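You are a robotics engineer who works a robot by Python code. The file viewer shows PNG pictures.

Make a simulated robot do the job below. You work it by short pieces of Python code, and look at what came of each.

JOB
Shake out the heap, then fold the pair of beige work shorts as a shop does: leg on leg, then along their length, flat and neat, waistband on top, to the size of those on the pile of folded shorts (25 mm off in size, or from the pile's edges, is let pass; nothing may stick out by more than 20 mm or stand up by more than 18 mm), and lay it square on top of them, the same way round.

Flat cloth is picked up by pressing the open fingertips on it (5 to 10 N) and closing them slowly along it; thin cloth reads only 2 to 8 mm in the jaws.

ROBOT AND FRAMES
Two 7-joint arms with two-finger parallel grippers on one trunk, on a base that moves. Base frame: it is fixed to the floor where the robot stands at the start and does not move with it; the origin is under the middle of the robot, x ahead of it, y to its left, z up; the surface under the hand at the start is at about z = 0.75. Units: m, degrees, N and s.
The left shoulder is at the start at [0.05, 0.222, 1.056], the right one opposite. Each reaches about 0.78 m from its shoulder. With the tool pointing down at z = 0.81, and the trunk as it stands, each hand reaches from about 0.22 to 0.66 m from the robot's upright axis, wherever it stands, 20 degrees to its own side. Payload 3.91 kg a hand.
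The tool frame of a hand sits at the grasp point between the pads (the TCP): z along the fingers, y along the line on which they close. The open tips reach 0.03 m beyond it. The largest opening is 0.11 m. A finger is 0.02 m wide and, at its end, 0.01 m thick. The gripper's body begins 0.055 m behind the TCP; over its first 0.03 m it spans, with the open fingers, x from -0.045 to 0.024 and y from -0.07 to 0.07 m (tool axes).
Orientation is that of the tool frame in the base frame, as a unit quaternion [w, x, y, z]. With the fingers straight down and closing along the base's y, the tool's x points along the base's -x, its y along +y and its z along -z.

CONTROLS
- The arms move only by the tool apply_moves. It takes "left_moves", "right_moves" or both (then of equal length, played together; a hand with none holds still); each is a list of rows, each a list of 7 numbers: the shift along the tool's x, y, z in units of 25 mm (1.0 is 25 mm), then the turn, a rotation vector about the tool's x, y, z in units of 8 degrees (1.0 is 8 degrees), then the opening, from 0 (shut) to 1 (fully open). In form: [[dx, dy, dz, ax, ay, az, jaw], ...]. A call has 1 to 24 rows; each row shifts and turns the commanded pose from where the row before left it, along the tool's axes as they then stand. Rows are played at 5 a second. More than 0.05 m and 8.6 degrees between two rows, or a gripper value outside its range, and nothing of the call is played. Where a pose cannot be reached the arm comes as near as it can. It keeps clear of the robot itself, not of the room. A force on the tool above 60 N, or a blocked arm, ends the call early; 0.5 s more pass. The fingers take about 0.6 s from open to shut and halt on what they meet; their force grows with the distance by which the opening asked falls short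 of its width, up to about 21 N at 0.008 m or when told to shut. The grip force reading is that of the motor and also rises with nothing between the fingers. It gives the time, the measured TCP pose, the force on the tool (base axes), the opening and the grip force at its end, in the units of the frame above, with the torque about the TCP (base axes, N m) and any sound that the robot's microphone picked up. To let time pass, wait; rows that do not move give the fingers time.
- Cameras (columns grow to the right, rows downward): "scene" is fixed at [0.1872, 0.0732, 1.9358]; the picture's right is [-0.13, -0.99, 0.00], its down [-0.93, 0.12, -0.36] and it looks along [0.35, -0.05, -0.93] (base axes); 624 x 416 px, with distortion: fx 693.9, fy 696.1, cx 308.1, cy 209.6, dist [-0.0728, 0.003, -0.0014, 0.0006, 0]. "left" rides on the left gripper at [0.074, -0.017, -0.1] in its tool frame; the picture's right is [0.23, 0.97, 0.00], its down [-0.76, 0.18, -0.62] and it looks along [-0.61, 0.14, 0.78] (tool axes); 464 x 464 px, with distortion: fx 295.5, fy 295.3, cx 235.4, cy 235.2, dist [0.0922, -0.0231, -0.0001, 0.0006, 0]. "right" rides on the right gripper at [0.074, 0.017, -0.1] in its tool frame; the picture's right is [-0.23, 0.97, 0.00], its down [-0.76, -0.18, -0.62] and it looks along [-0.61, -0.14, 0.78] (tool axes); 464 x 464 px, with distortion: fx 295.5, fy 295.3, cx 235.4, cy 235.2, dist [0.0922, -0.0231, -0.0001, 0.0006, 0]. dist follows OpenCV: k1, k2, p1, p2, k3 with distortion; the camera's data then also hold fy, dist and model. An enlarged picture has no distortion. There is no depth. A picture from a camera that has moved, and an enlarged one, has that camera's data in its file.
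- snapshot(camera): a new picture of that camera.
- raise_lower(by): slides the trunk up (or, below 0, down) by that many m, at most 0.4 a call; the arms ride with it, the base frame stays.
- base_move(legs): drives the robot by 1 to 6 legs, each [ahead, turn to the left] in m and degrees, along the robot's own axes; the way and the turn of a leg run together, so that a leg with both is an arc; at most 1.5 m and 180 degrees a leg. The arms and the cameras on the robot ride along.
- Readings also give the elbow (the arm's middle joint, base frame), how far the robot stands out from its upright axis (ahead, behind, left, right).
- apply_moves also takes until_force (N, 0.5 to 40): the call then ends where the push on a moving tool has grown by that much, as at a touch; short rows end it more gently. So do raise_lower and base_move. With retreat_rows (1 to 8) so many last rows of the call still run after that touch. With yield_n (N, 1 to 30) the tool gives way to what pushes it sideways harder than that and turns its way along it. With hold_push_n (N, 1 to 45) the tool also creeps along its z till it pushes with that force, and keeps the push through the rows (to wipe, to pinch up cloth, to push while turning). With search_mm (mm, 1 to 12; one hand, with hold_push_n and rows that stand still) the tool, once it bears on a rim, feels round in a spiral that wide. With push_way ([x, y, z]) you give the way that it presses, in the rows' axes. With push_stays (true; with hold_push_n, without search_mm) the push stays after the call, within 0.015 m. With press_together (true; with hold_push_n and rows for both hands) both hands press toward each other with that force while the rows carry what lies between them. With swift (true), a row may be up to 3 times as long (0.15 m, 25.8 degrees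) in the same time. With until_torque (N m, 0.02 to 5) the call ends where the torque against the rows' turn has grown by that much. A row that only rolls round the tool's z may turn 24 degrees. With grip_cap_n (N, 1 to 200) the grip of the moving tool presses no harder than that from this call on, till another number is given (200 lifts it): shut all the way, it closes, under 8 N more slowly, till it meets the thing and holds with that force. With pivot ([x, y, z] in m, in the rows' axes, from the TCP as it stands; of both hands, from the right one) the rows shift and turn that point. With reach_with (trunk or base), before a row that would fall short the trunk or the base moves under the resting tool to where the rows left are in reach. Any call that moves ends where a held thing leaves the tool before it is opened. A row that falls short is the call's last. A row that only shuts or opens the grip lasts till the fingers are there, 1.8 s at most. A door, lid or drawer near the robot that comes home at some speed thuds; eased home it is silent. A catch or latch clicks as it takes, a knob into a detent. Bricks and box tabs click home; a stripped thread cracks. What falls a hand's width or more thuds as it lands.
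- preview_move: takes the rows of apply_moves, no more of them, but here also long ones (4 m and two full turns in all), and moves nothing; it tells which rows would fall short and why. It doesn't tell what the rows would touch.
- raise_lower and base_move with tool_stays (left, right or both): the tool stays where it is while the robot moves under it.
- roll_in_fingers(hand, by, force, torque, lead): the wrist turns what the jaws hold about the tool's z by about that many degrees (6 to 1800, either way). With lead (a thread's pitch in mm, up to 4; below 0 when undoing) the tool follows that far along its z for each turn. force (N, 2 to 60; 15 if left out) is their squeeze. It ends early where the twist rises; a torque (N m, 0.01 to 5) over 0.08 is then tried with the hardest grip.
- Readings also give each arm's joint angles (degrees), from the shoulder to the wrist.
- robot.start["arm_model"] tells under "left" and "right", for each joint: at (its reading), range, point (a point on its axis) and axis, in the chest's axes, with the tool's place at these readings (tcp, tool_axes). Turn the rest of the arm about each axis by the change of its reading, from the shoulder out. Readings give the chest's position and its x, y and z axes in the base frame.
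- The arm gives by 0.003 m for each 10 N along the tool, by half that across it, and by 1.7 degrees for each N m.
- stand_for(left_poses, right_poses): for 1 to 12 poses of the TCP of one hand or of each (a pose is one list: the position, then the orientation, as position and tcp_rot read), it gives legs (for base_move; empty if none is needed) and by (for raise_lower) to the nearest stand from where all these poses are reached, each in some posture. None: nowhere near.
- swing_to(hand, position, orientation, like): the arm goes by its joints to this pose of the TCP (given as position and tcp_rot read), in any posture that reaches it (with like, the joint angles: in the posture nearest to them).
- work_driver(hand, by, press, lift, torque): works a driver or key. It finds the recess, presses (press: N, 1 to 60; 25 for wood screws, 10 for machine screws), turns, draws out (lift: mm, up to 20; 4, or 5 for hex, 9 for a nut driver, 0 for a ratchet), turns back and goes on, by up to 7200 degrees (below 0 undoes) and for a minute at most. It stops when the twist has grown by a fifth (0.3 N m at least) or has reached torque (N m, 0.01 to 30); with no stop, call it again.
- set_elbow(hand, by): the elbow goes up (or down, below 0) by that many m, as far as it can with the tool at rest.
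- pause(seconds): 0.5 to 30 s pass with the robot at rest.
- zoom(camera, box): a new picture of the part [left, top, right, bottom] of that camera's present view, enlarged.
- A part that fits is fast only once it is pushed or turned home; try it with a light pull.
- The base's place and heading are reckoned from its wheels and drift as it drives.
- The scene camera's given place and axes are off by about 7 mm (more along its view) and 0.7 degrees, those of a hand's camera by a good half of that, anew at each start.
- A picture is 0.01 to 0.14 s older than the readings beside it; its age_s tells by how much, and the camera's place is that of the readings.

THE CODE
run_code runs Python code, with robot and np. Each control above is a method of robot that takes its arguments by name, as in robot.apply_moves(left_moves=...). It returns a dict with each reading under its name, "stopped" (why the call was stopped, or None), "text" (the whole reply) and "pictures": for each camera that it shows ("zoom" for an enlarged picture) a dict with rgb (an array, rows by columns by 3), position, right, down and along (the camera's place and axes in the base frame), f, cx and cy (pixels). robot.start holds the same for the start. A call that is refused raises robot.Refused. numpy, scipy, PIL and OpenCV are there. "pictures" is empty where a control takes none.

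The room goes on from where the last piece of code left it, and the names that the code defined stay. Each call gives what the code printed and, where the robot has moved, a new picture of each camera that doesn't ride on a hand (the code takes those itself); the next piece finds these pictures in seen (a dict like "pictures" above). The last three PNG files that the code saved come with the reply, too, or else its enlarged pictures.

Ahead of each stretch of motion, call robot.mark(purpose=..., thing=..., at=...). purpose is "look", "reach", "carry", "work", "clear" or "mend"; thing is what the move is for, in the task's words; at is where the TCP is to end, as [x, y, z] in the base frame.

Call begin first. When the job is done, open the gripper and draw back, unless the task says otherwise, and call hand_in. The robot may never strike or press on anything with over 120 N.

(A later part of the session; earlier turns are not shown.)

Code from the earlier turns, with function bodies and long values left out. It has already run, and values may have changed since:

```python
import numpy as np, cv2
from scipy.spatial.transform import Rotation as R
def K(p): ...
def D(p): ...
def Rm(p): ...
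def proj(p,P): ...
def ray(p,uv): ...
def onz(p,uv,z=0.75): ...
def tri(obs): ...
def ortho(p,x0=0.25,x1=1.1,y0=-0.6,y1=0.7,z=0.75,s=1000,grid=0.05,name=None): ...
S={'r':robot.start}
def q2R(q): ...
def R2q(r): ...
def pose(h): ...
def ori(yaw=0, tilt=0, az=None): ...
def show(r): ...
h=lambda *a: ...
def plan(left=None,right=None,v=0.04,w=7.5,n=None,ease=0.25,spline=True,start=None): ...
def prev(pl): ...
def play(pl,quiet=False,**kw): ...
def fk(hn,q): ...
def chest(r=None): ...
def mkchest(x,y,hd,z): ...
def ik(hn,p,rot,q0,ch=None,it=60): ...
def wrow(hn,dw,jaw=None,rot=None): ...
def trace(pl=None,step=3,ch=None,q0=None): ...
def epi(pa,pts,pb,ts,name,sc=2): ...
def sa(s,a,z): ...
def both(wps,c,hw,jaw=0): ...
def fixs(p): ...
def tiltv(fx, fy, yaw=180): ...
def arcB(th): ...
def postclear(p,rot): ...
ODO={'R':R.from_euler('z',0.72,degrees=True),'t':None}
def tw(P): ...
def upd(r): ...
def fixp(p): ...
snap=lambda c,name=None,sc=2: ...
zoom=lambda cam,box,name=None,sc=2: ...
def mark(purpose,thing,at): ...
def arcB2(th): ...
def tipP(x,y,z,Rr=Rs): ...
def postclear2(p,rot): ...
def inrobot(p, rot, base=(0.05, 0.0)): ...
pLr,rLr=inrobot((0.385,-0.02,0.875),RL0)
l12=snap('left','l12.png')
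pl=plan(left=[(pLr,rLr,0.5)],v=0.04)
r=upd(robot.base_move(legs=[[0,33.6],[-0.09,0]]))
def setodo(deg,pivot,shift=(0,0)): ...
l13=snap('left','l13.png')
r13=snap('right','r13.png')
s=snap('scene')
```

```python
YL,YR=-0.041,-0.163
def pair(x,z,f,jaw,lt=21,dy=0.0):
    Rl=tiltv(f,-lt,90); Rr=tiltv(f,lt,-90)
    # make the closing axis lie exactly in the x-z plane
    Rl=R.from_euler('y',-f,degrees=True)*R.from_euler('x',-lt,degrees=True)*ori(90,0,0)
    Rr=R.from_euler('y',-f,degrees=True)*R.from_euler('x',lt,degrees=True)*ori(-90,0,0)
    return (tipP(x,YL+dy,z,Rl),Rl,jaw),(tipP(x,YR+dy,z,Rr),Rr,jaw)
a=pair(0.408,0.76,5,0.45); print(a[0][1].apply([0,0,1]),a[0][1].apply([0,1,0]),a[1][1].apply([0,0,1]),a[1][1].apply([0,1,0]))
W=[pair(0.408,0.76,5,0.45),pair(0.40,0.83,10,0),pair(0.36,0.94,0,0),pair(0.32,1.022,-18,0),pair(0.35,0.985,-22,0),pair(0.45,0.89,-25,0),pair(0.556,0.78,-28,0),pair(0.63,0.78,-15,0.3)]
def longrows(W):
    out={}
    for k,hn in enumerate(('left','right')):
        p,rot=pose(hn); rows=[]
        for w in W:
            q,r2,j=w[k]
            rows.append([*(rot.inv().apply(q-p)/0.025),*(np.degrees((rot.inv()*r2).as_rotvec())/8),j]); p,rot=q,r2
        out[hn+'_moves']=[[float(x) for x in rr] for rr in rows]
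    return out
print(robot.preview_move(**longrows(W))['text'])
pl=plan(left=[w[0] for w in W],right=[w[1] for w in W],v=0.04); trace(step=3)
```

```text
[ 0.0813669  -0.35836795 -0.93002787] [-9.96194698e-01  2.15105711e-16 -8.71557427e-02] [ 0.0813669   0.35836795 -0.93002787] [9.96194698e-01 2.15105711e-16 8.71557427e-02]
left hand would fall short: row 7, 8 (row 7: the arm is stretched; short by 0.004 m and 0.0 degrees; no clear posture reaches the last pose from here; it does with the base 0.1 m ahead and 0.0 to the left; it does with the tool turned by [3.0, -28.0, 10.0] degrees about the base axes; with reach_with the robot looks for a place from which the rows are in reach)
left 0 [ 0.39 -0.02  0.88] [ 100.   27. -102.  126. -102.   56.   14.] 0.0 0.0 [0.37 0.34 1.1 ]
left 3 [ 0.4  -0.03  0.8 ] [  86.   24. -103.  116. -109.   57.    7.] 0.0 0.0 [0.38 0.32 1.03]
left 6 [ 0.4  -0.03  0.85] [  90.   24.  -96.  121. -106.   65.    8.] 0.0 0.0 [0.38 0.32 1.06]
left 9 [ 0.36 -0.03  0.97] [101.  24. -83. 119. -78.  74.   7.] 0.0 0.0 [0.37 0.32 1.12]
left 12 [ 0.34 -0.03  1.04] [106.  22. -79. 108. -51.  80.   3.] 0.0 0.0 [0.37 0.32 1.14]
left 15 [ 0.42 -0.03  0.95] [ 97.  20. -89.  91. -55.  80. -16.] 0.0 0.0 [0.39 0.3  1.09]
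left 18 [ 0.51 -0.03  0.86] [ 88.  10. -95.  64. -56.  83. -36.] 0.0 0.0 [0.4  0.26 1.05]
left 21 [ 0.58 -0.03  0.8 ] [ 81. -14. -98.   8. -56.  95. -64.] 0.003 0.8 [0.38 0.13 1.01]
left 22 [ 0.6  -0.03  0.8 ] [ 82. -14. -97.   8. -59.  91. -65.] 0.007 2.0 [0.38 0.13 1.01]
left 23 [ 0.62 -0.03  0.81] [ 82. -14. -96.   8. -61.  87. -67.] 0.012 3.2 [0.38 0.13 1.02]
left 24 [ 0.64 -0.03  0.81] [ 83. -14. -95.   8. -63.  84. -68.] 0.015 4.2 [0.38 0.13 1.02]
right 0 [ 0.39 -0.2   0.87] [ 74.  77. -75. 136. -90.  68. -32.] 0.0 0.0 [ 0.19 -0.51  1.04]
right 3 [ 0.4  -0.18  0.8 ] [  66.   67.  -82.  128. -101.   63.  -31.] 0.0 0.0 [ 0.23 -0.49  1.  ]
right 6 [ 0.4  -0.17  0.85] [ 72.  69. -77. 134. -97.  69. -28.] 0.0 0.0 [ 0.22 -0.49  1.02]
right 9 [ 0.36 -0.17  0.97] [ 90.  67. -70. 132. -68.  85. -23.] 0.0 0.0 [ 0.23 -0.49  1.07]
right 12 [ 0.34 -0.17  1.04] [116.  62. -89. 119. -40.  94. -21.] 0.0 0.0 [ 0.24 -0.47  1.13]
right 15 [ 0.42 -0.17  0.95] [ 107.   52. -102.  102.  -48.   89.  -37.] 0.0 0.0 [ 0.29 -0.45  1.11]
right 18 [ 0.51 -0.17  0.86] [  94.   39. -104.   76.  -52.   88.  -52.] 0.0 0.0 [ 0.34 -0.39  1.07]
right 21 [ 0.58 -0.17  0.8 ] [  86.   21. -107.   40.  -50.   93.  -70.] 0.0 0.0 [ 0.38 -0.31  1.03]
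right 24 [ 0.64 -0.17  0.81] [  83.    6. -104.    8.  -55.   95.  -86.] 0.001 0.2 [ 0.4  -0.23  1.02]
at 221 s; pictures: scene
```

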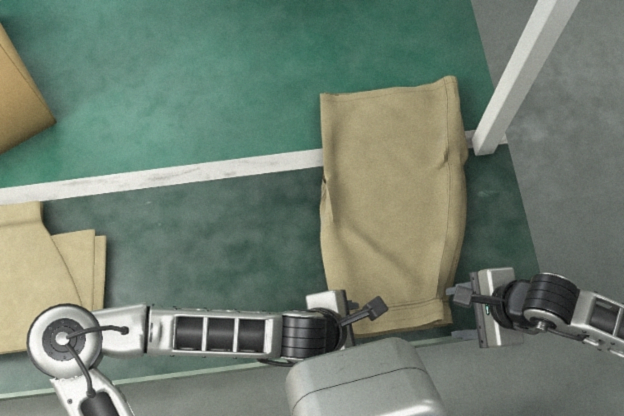

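```python
a0=pair(0.406,0.795,6,0.46); a1=pair(0.408,0.7635,5,0.46)
a0=(a0[0],(a0[1][0]+[0,0.008,0],a0[1][1],a0[1][2]))
pl=plan(left=[a0[0],a1[0]],right=[a0[1],a1[1]],v=0.02)
prev(pl)
mark('reach','waistband of the shorts',a1[0][0])
r=play(pl,quiet=True)
pw=a1[0][1].inv().apply([0,0,-1]); pw[1]=0; pw/=np.linalg.norm(pw); print(pw,a1[1][1].inv().apply([0,0,-1]))
still=[[0,0,0,0,0,0,0.46]]*3
r=play({'left_moves':still,'right_moves':still},hold_push_n=7,push_way=[float(x) for x in pw])
for hn in('left','right'):
    p,rot=pose(hn); print(hn,'tip',np.round(p+0.03*rot.apply([0,0,1]),4))
l14=snap('left','l14.png'); r14=snap('right','r14.png')
```

```text
6 rows: every row is in reach
["left joints allow a turn about the tool's z of: [180.0, -210.0]", "right joints allow a turn about the tool's z of: [200.0, -140.0]"]
[-0.35836795  0.          0.93358043] [-0.35700425 -0.08715574  0.93002787]
t 224.8 stopped None base [0.05, 0.0005, -0.0] chest z 1.0581
  left [ 0.4064 -0.0305  0.7862] z [ 0.09 -0.36 -0.93] y [-1.   -0.   -0.09] F [1.9, -1.9, 1.8] w 0.0505 gf 0.0 q [91.1, 20.9, -110.2, 113.0, -104.8, 50.7, 6.0] el [0.385, 0.311, 1.057]
  right [ 0.4058 -0.1738  0.7845] z [ 0.08  0.36 -0.93] y [1.   0.   0.09] F [-0.5, 0.1, 2.2] w 0.0505 gf 0.0 q [64.4, 64.3, -81.8, 124.8, -100.9, 63.5, -32.3] el [0.234, -0.482, 0.997]
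["left joints allow a turn about the tool's z of: [180.0, -210.0]", "right joints allow a turn about the tool's z of: [200.0, -140.0]"]
left tip [ 0.409  -0.0413  0.7583]
right tip [ 0.4082 -0.1631  0.7566]
at 225 s; pictures: scene, l14.png, r14.png
```

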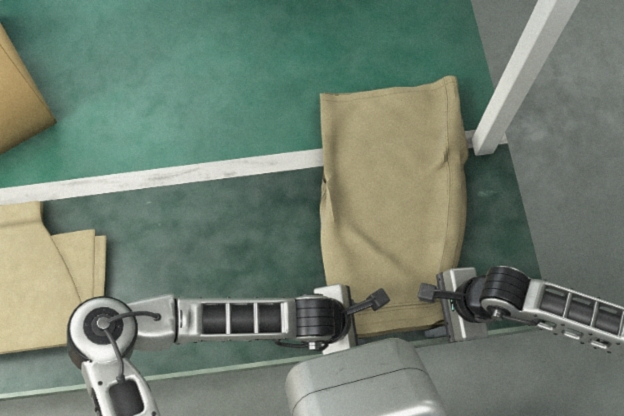

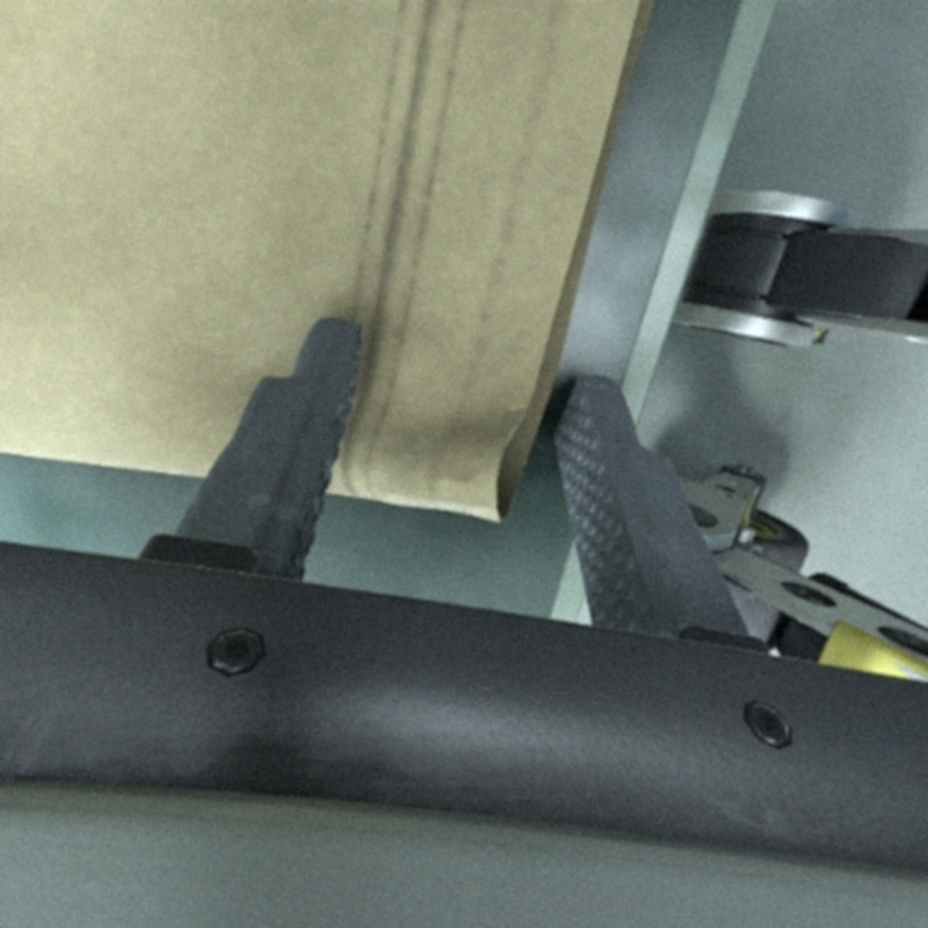

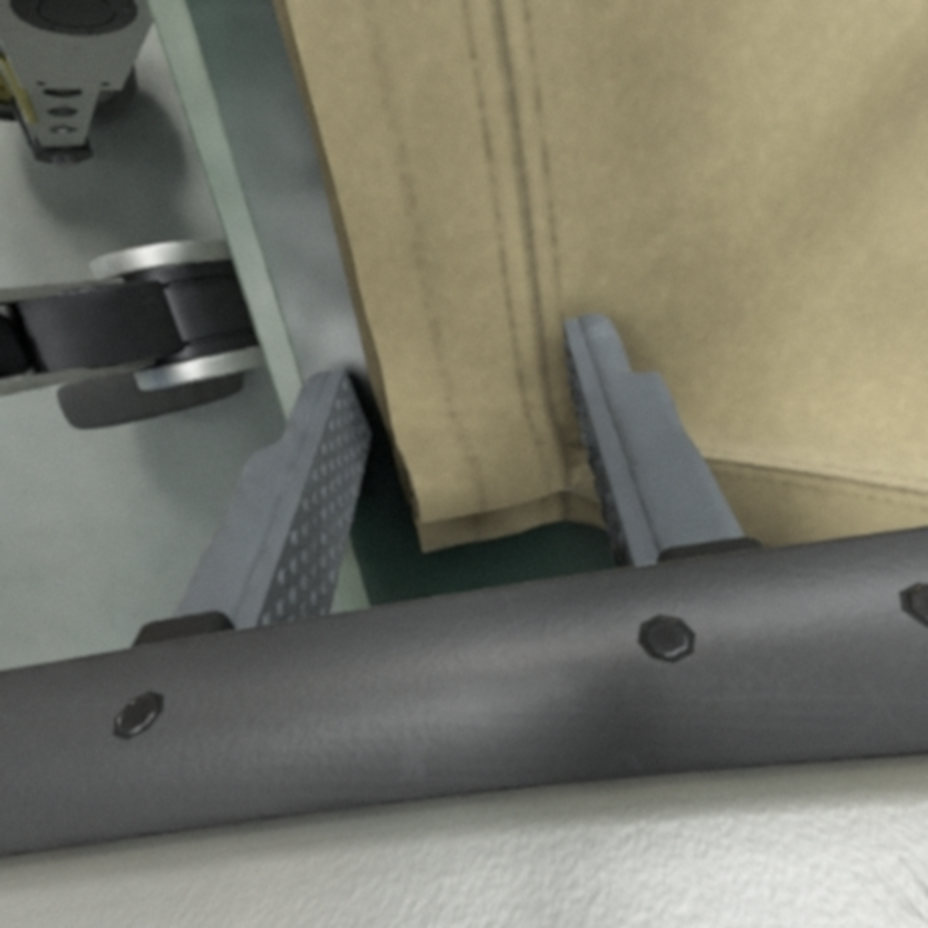

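```python
def tiltrow(hn,df,jaw):
    p,rot=pose(hn); w=rot.inv().apply([0,-df,0])   # degrees, about world -y
    d=-np.cross(np.radians(w),[0,0,0.03])          # keep the tips where they are
    return [float(x) for x in [*(d/0.025),*(w/8),jaw]]
js=list(np.linspace(0.46,0,13)[1:])
rows={}
for hn,d0 in(('left',0.6),('right',0.25)):
    rows[hn+'_moves']=[tiltrow(hn,d0,0.46) for _ in range(4)]+[tiltrow(hn,0.4,j) for j in js]+[[0,0,0,0,0,0,0]]*2
mark('work','pinch the waistband of the shorts',pose('left')[0])
r=play(rows,hold_push_n=7,push_way=[float(x) for x in pw])
for hn in('left','right'):
    p,rot=pose(hn); print(hn,'tip',np.round(p+0.03*rot.apply([0,0,1]),4))
l14=snap('left','l14.png'); r14=snap('right','r14.png'); z3=zoom('scene',[290,240,490,373],'z3.png')
```

```text
t 228.5 stopped None base [0.05, 0.0005, -0.0] chest z 1.058
  left [ 0.4051 -0.0304  0.7841] z [ 0.2  -0.36 -0.91] y [-0.98 -0.   -0.22] F [5.1, -1.8, 8.3] w 0.0108 gf 18.9 q [90.7, 20.6, -111.5, 117.2, -118.1, 52.3, 14.8] el [0.385, 0.31, 1.054]
  right [ 0.4056 -0.1734  0.7841] z [ 0.19  0.37 -0.91] y [ 0.98 -0.    0.2 ] F [3.7, 0.9, 6.4] w 0.0119 gf 18.1 q [62.4, 66.7, -82.0, 128.8, -109.1, 58.9, -29.6] el [0.222, -0.488, 0.998]
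["left joints allow a turn about the tool's z of: [240.0, -210.0]", "right joints allow a turn about the tool's z of: [200.0, -140.0]"]
left tip [ 0.4112 -0.0413  0.7568]
right tip [ 0.4113 -0.1624  0.7568]
at 229 s; pictures: scene, l14.png, r14.png, z3.png
```

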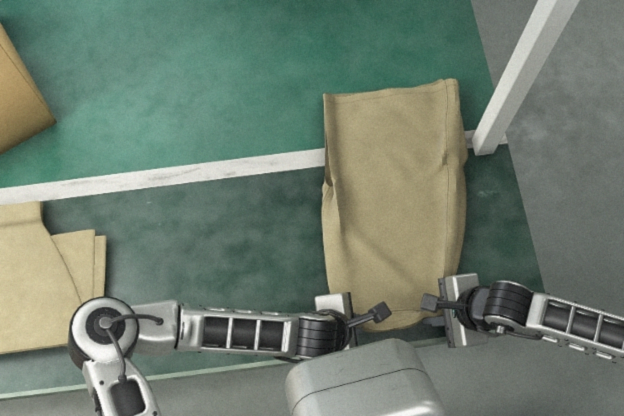

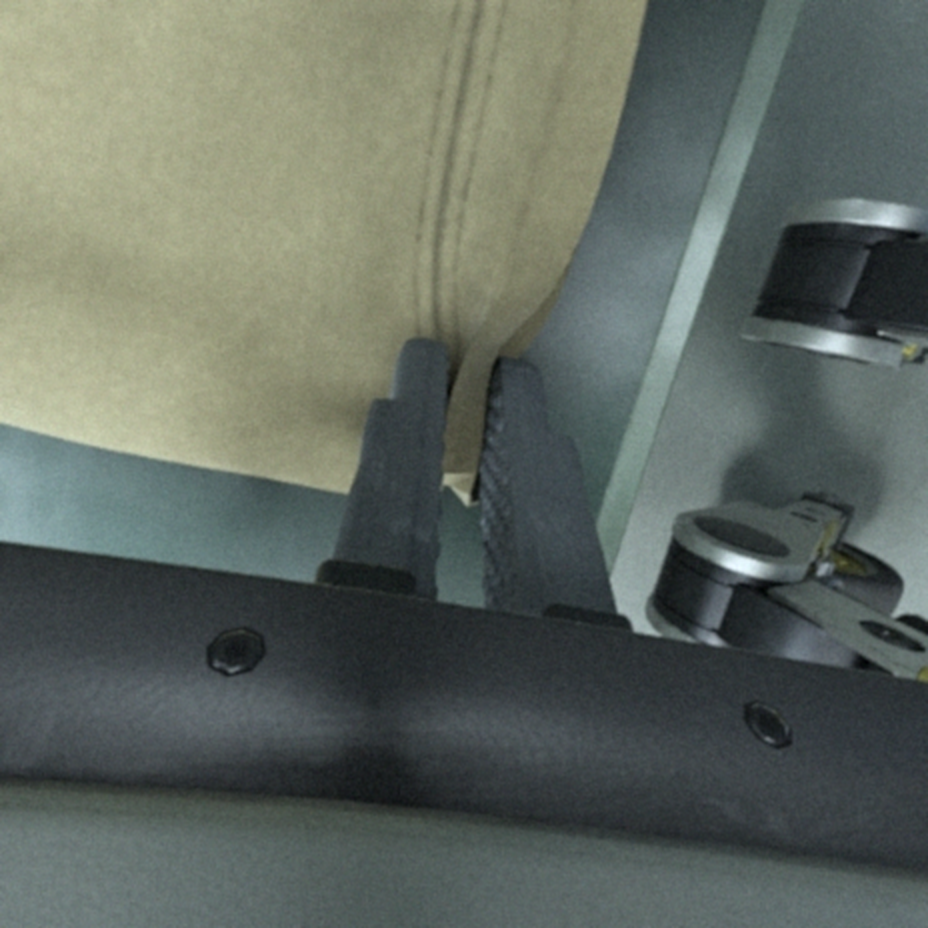

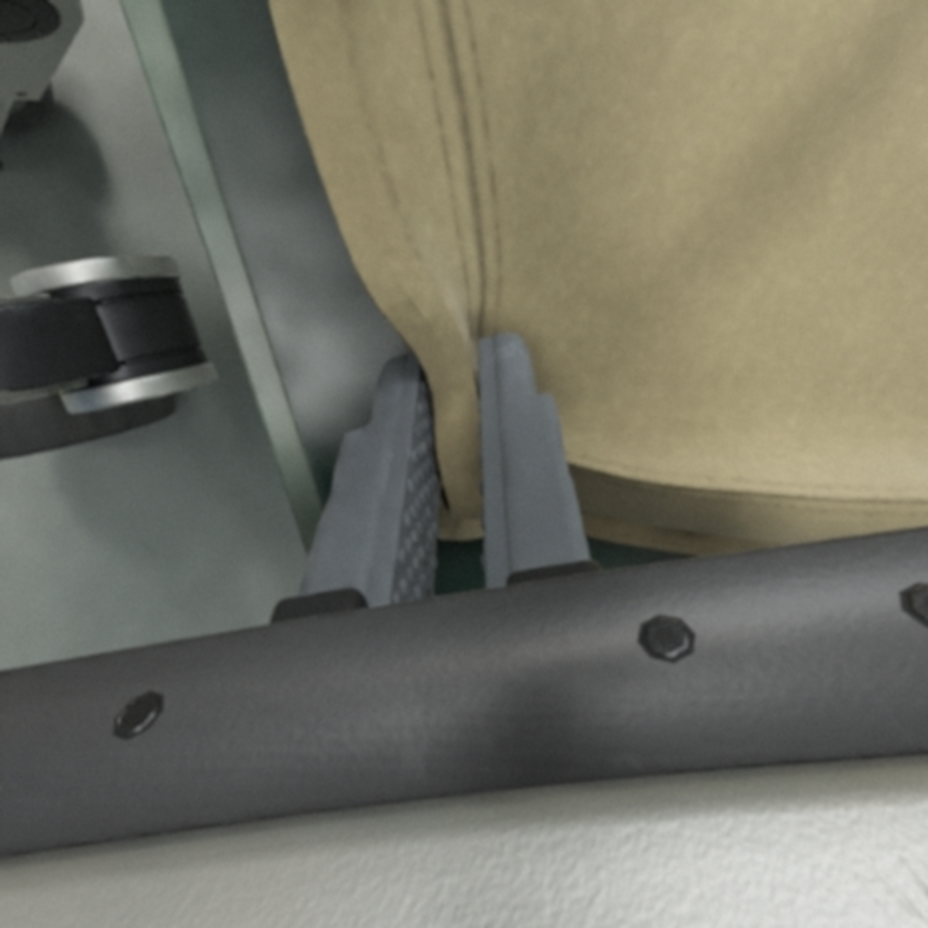

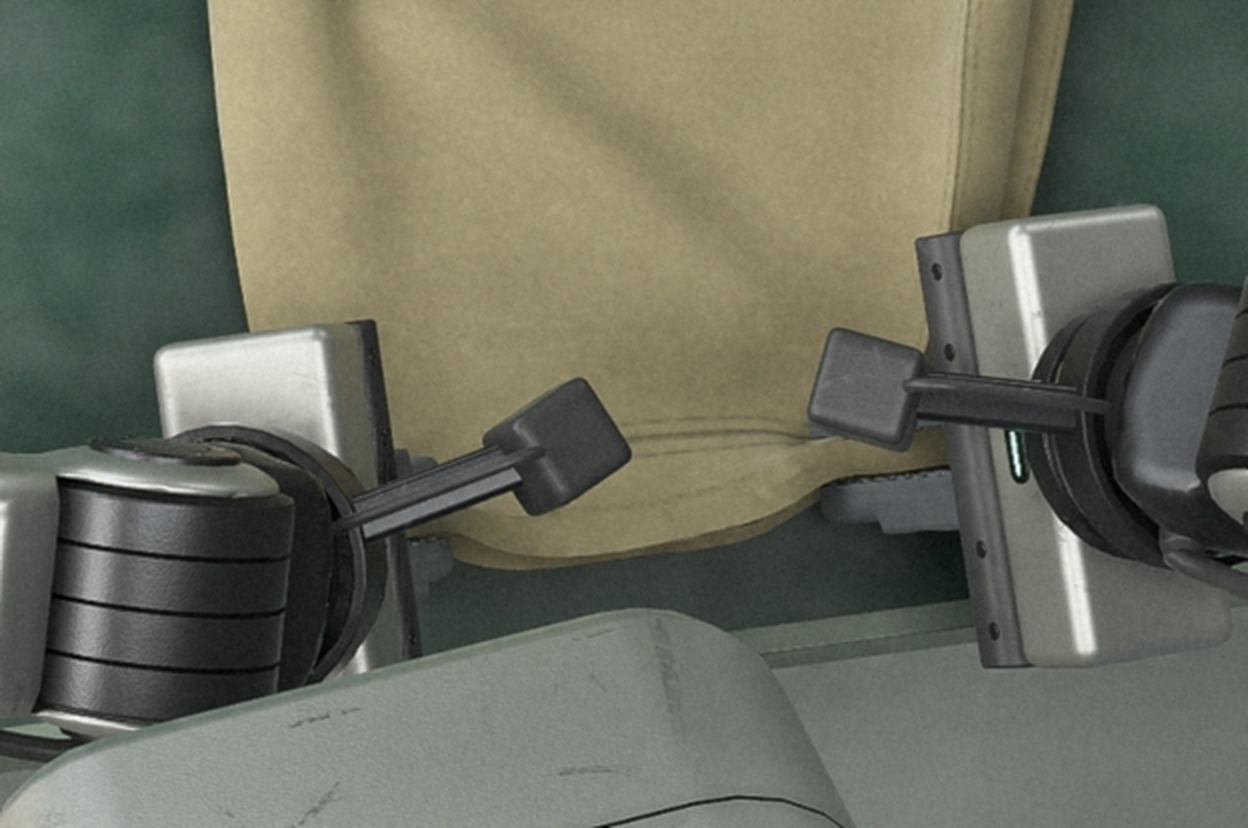

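```python
W=[pair(0.409,0.785,13,0),pair(0.395,0.85,13,0)]
pl=plan(left=[w[0] for w in W],right=[w[1] for w in W],v=0.022)
prev(pl)
mark('work','fold the shorts along their length',pair(0.556,0.78,-20,0)[0][0])
r=play(pl)
l15=snap('left','l15.png'); r15=snap('right','r15.png'); s15=snap('scene'); ortho(s15,0.28,0.92,-0.42,0.10,0.762,1600,name='o.png')
```

```text
6 rows: every row is in reach
t 230.3 stopped None base [0.05, 0.0005, -0.0] chest z 1.0595
  left [ 0.3879 -0.031   0.8739] z [ 0.2  -0.35 -0.92] y [-0.98  0.   -0.21] F [3.0, -1.0, -2.3] w 0.0105 gf 19.3 q [101.3, 21.9, -102.8, 123.6, -103.2, 59.7, 14.1] el [0.379, 0.315, 1.111]
  right [ 0.388  -0.1736  0.8728] z [ 0.2   0.35 -0.92] y [ 0.98 -0.    0.21] F [-0.1, 0.2, -1.9] w 0.0111 gf 17.2 q [72.0, 69.9, -73.5, 137.1, -96.8, 70.6, -25.7] el [0.216, -0.495, 1.028]
["left joints allow a turn about the tool's z of: [190.0, -180.0]", "right joints allow a turn about the tool's z of: [190.0, -140.0]"]
at 230 s; pictures: scene, l15.png, r15.png, o.png
```

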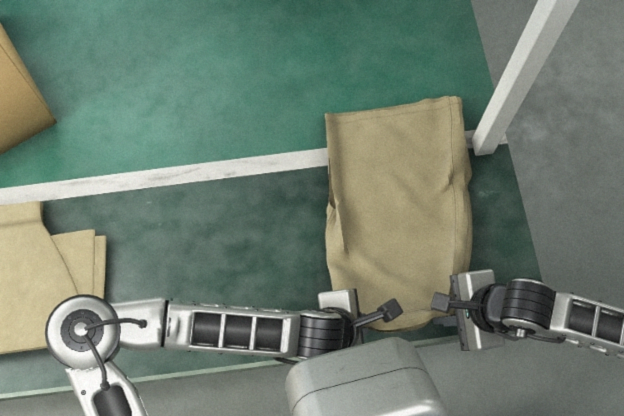

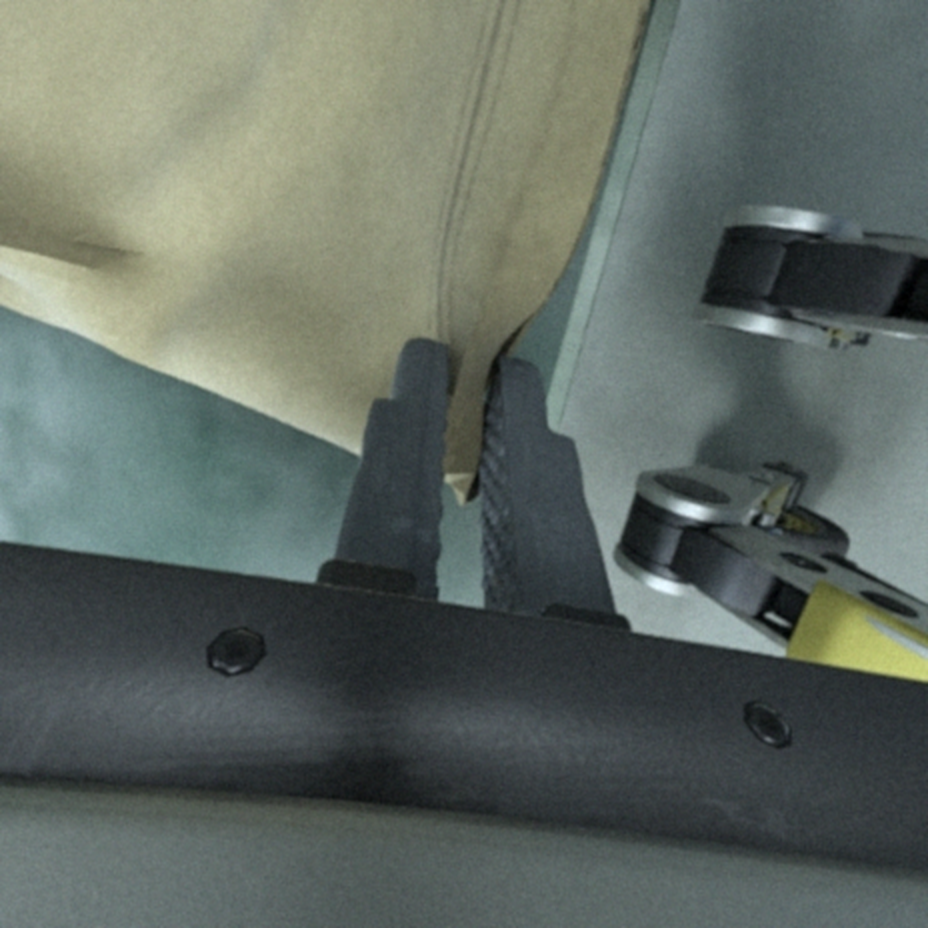

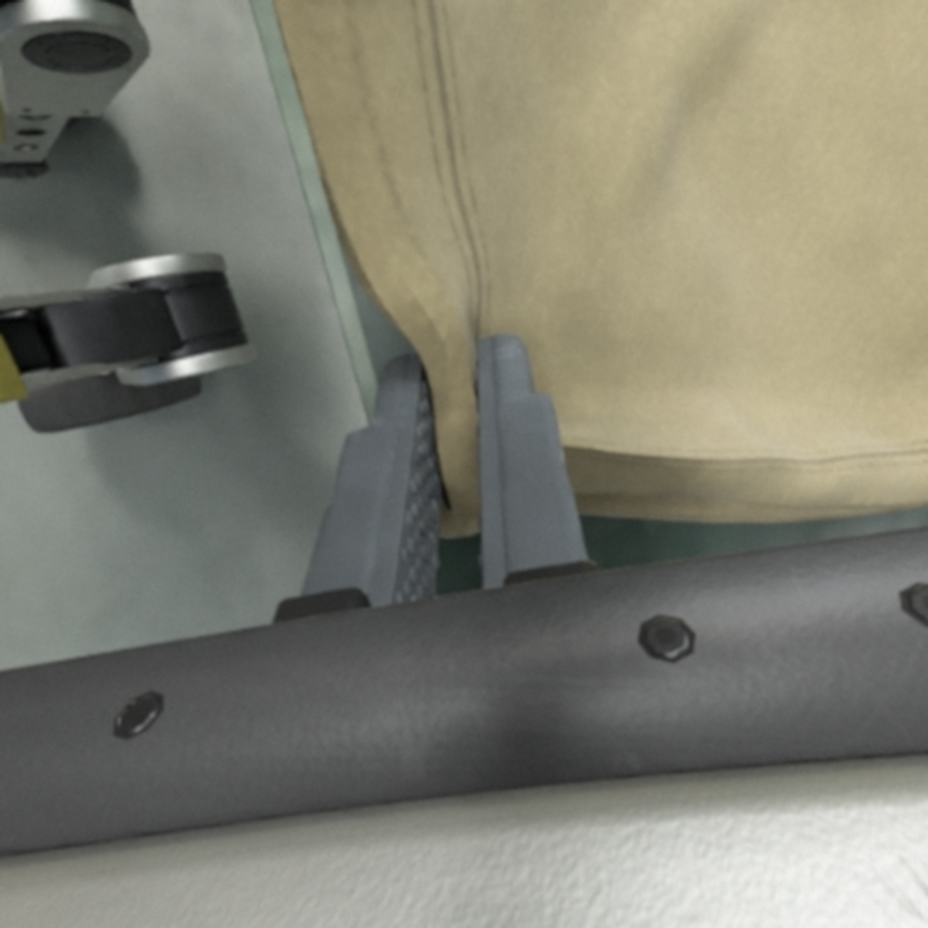

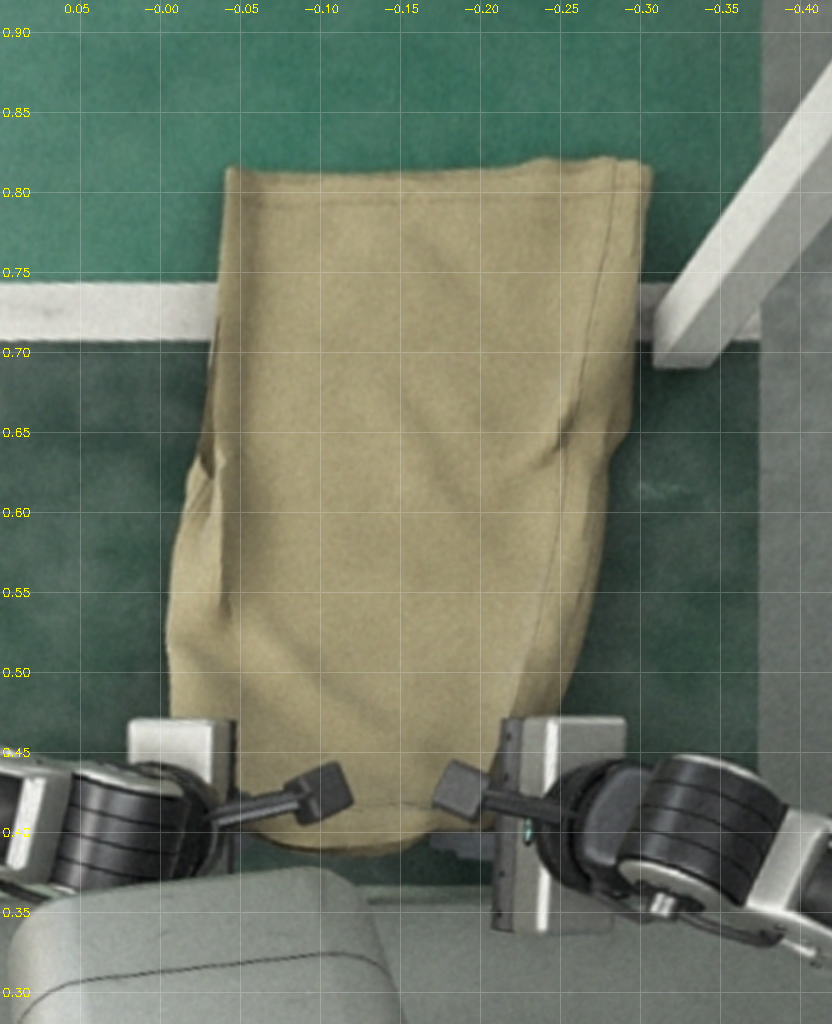

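```python
W=[pair(0.365,0.925,3,0),pair(0.322,1.015,-16,0)]
pl=plan(left=[w[0] for w in W],right=[w[1] for w in W],v=0.022)
prev(pl)
r=play(pl)
l15=snap('left','l15.png'); r15=snap('right','r15.png'); s15=snap('scene'); ortho(s15,0.28,0.92,-0.42,0.10,0.762,1600,name='o.png')
```

```text
10 rows: every row is in reach
t 232.8 stopped None base [0.05, 0.0005, -0.0] chest z 1.0573
  left [ 0.3298 -0.03    1.0416] z [-0.26 -0.36 -0.9 ] y [-0.96  0.    0.28] F [3.6, 0.3, -1.0] w 0.0105 gf 18.4 q [110.3, 23.1, -80.5, 110.2, -51.1, 77.8, 3.2] el [0.363, 0.321, 1.158]
  right [ 0.3294 -0.1742  1.0424] z [-0.26  0.36 -0.9 ] y [ 0.96  0.   -0.27] F [1.0, 1.8, -3.5] w 0.0111 gf 16.8 q [95.3, 60.3, -62.0, 122.0, -46.4, 100.3, -13.0] el [0.261, -0.472, 1.082]
["left joints allow a turn about the tool's z of: [190.0, -240.0]", "right joints allow a turn about the tool's z of: [200.0, -170.0]"]
at 233 s; pictures: scene, l15.png, r15.png, o.png
```

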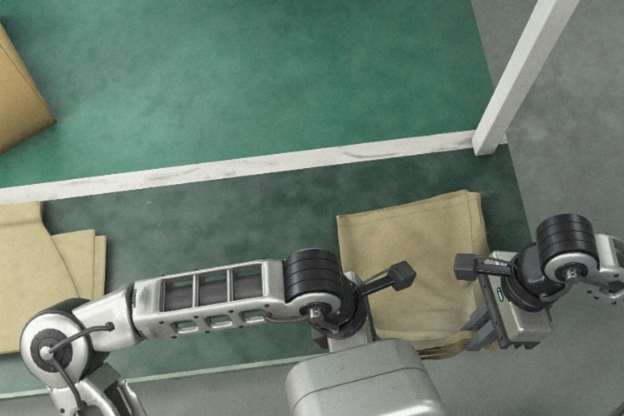

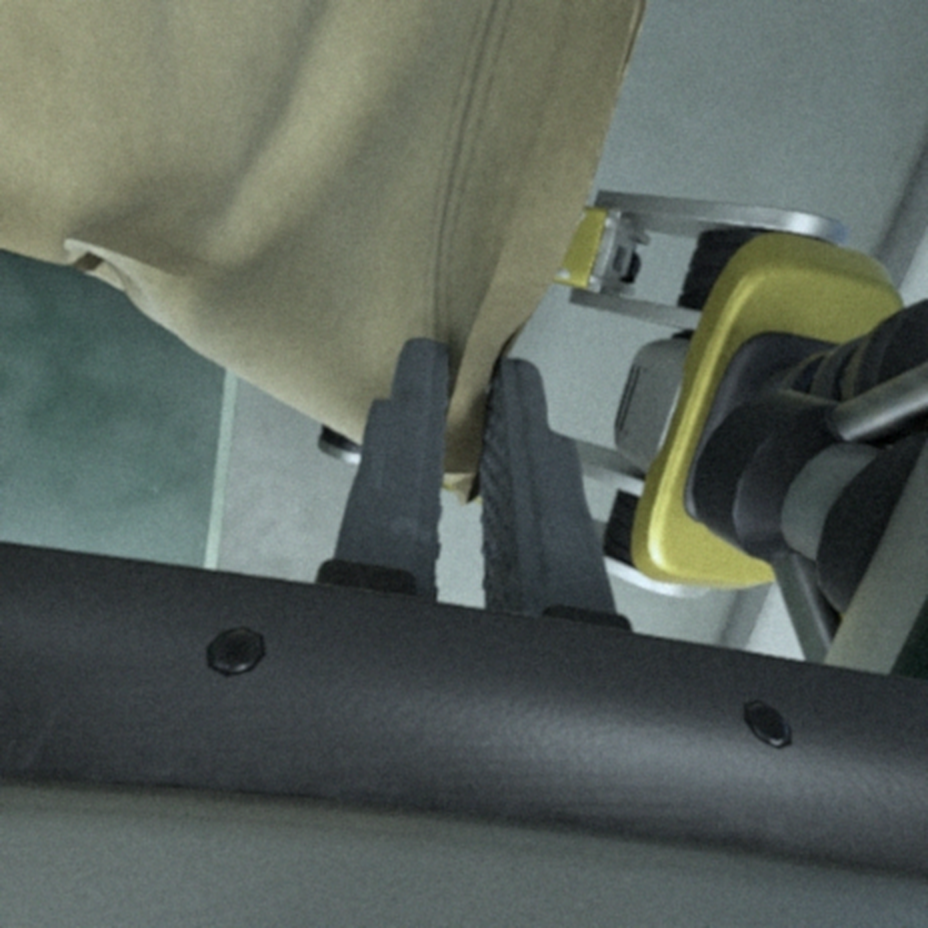

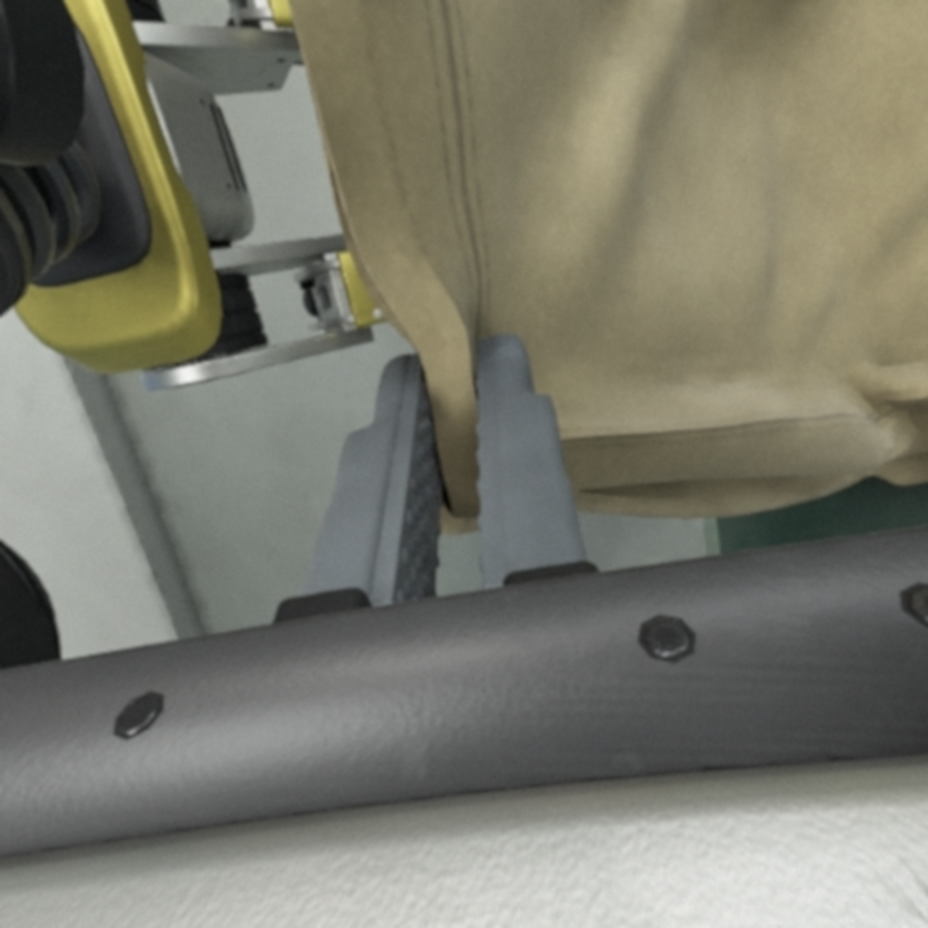

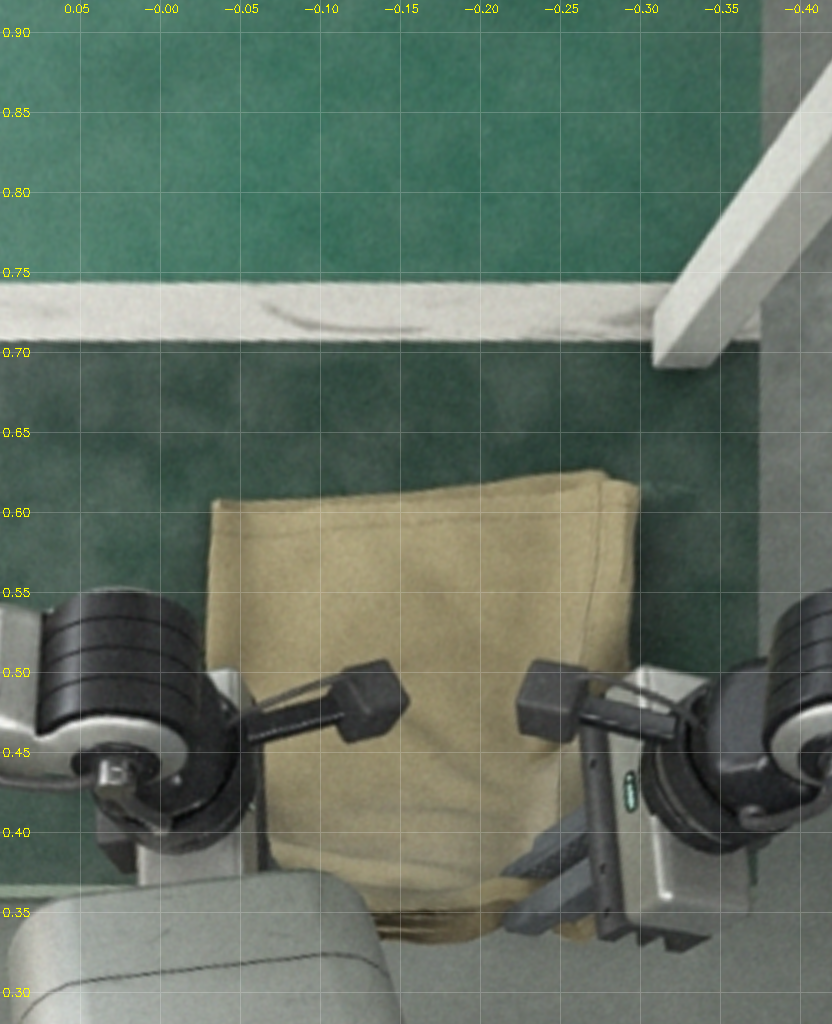

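```python
W=[pair(0.307,1.052,-20,0)]
pl=plan(left=[w[0] for w in W],right=[w[1] for w in W],v=0.016)
rr=prev(pl)
if 'every row' in rr['text']:
    r=play(pl)
    l15=snap('left','l15.png'); r15=snap('right','r15.png'); s15=zoom('scene',[300,190,540,380]); ortho(s15,0.28,0.70,-0.42,0.10,0.762,1900,name='o.png')
```

```text
3 rows: every row is in reach
t 234.2 stopped None base [0.05, 0.0005, -0.0] chest z 1.0573
  left [ 0.3163 -0.0296  1.0778] z [-0.31 -0.37 -0.88] y [-0.94 -0.    0.34] F [0.8, -0.3, -3.8] w 0.0105 gf 19.4 q [112.3, 22.4, -76.8, 107.2, -44.9, 81.2, 5.0] el [0.36, 0.318, 1.169]
  right [ 0.3169 -0.1729  1.0782] z [-0.32  0.35 -0.88] y [ 0.94  0.   -0.34] F [0.9, 1.6, -3.4] w 0.0111 gf 16.4 q [99.4, 57.4, -60.3, 118.2, -39.2, 104.3, -7.5] el [0.271, -0.463, 1.096]
["left joints allow a turn about the tool's z of: [190.0, -230.0]", "right joints allow a turn about the tool's z of: [220.0, -170.0]"]
at 235 s; pictures: scene, l15.png, r15.png, o.png
```

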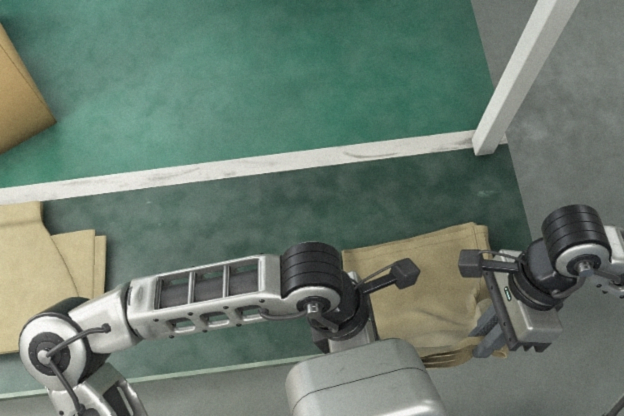

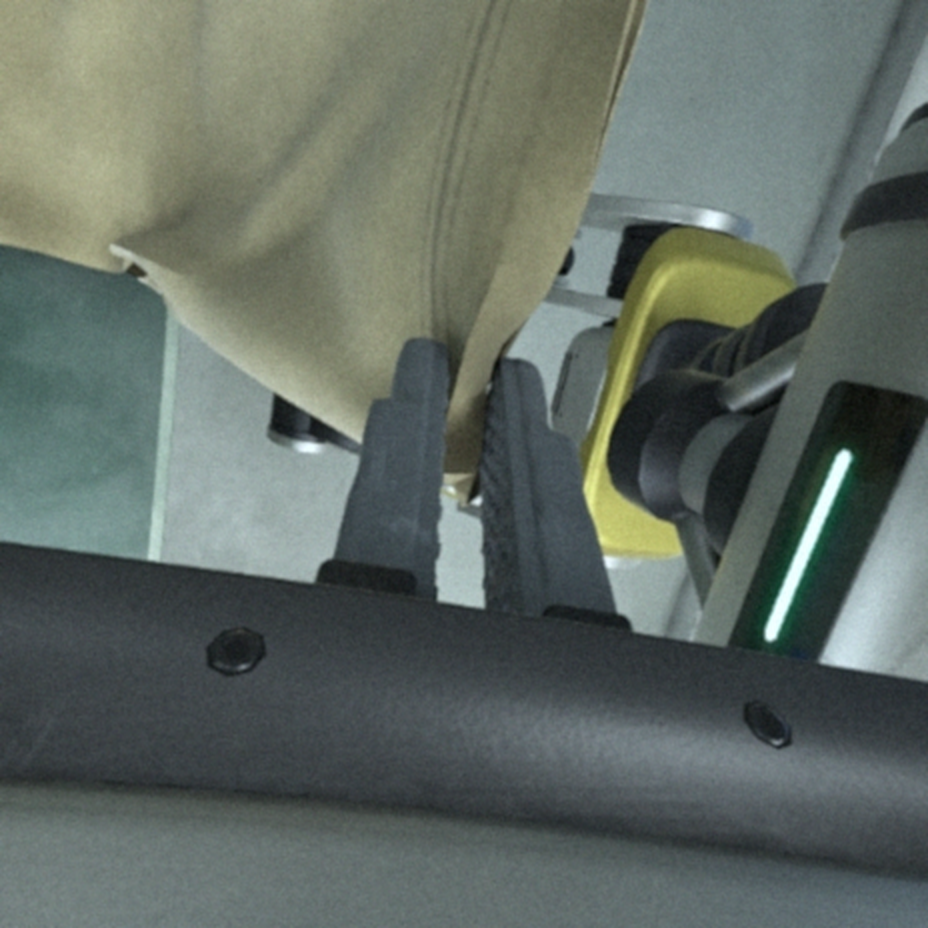

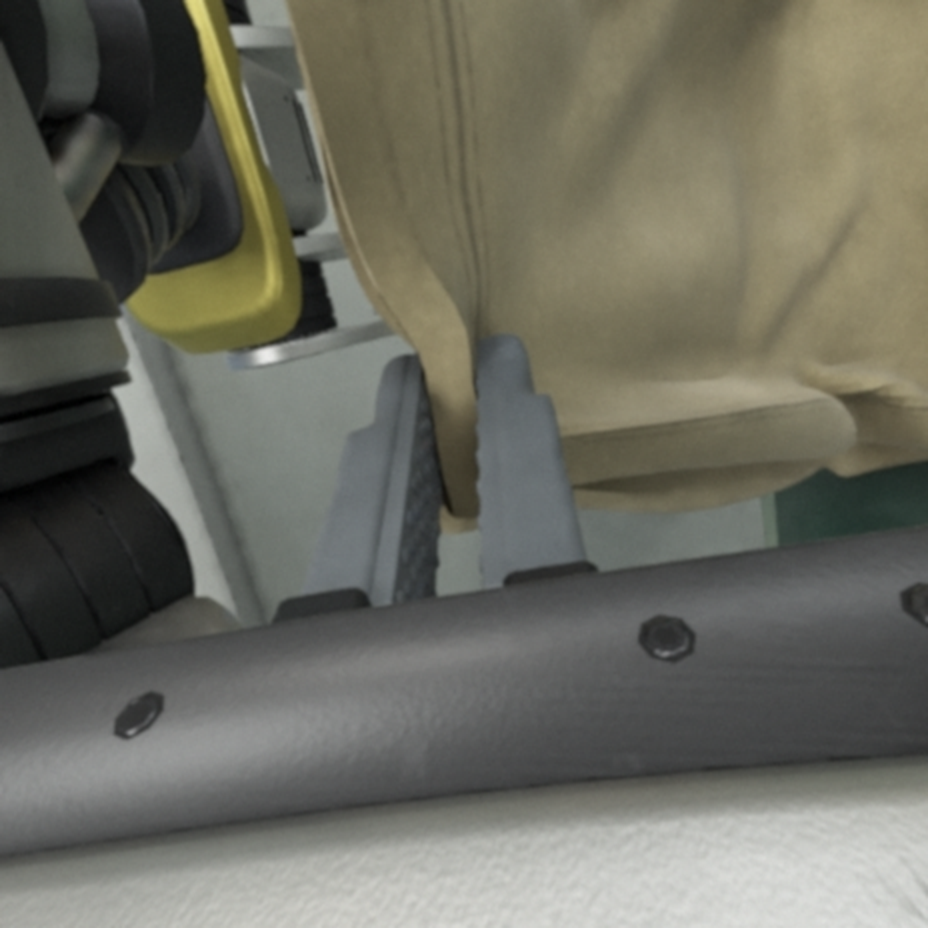

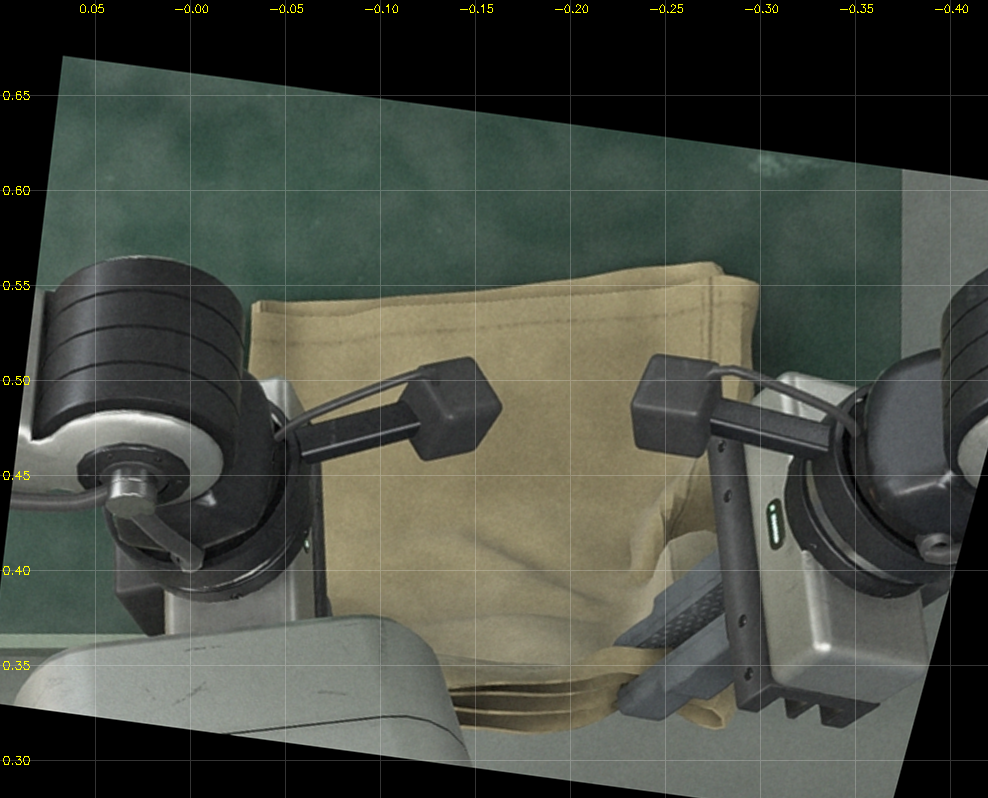

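```python
W=[pair(0.297,1.060,-22,0),pair(0.298,1.035,-22,0),pair(0.308,0.998,-22,0),pair(0.37,0.965,-24,0),pair(0.45,0.908,-25,0),pair(0.51,0.845,-25,0)]
pl=plan(left=[w[0] for w in W],right=[w[1] for w in W],v=0.022)
rr=prev(pl)
if 'every row' in rr['text']:
    r=play(pl)
    l15=snap('left','l15.png'); r15=snap('right','r15.png'); s15=zoom('scene',[280,170,560,400]); ortho(s15,0.28,0.70,-0.42,0.10,0.762,1900,name='o.png')
```

```text
18 rows: every row is in reach
t 238.9 stopped None base [0.05, 0.0005, -0.0] chest z 1.058
  left [ 0.521  -0.0298  0.8698] z [-0.4  -0.36 -0.85] y [-0.91  0.    0.42] F [3.0, -0.6, -1.5] w 0.0105 gf 19.2 q [87.3, 8.6, -90.8, 58.9, -59.5, 86.6, -36.7] el [0.397, 0.247, 1.044]
  right [ 0.5212 -0.1738  0.8697] z [-0.4   0.36 -0.84] y [ 0.91  0.   -0.43] F [-1.1, 1.0, -0.8] w 0.0111 gf 16.6 q [78.3, 36.7, -75.2, 71.9, -69.3, 101.3, -47.4] el [0.346, -0.385, 1.012]
["left joints allow a turn about the tool's z of: [140.0, -230.0]", "right joints allow a turn about the tool's z of: [230.0, -120.0]"]
at 239 s; pictures: scene, l15.png, r15.png, o.png
```

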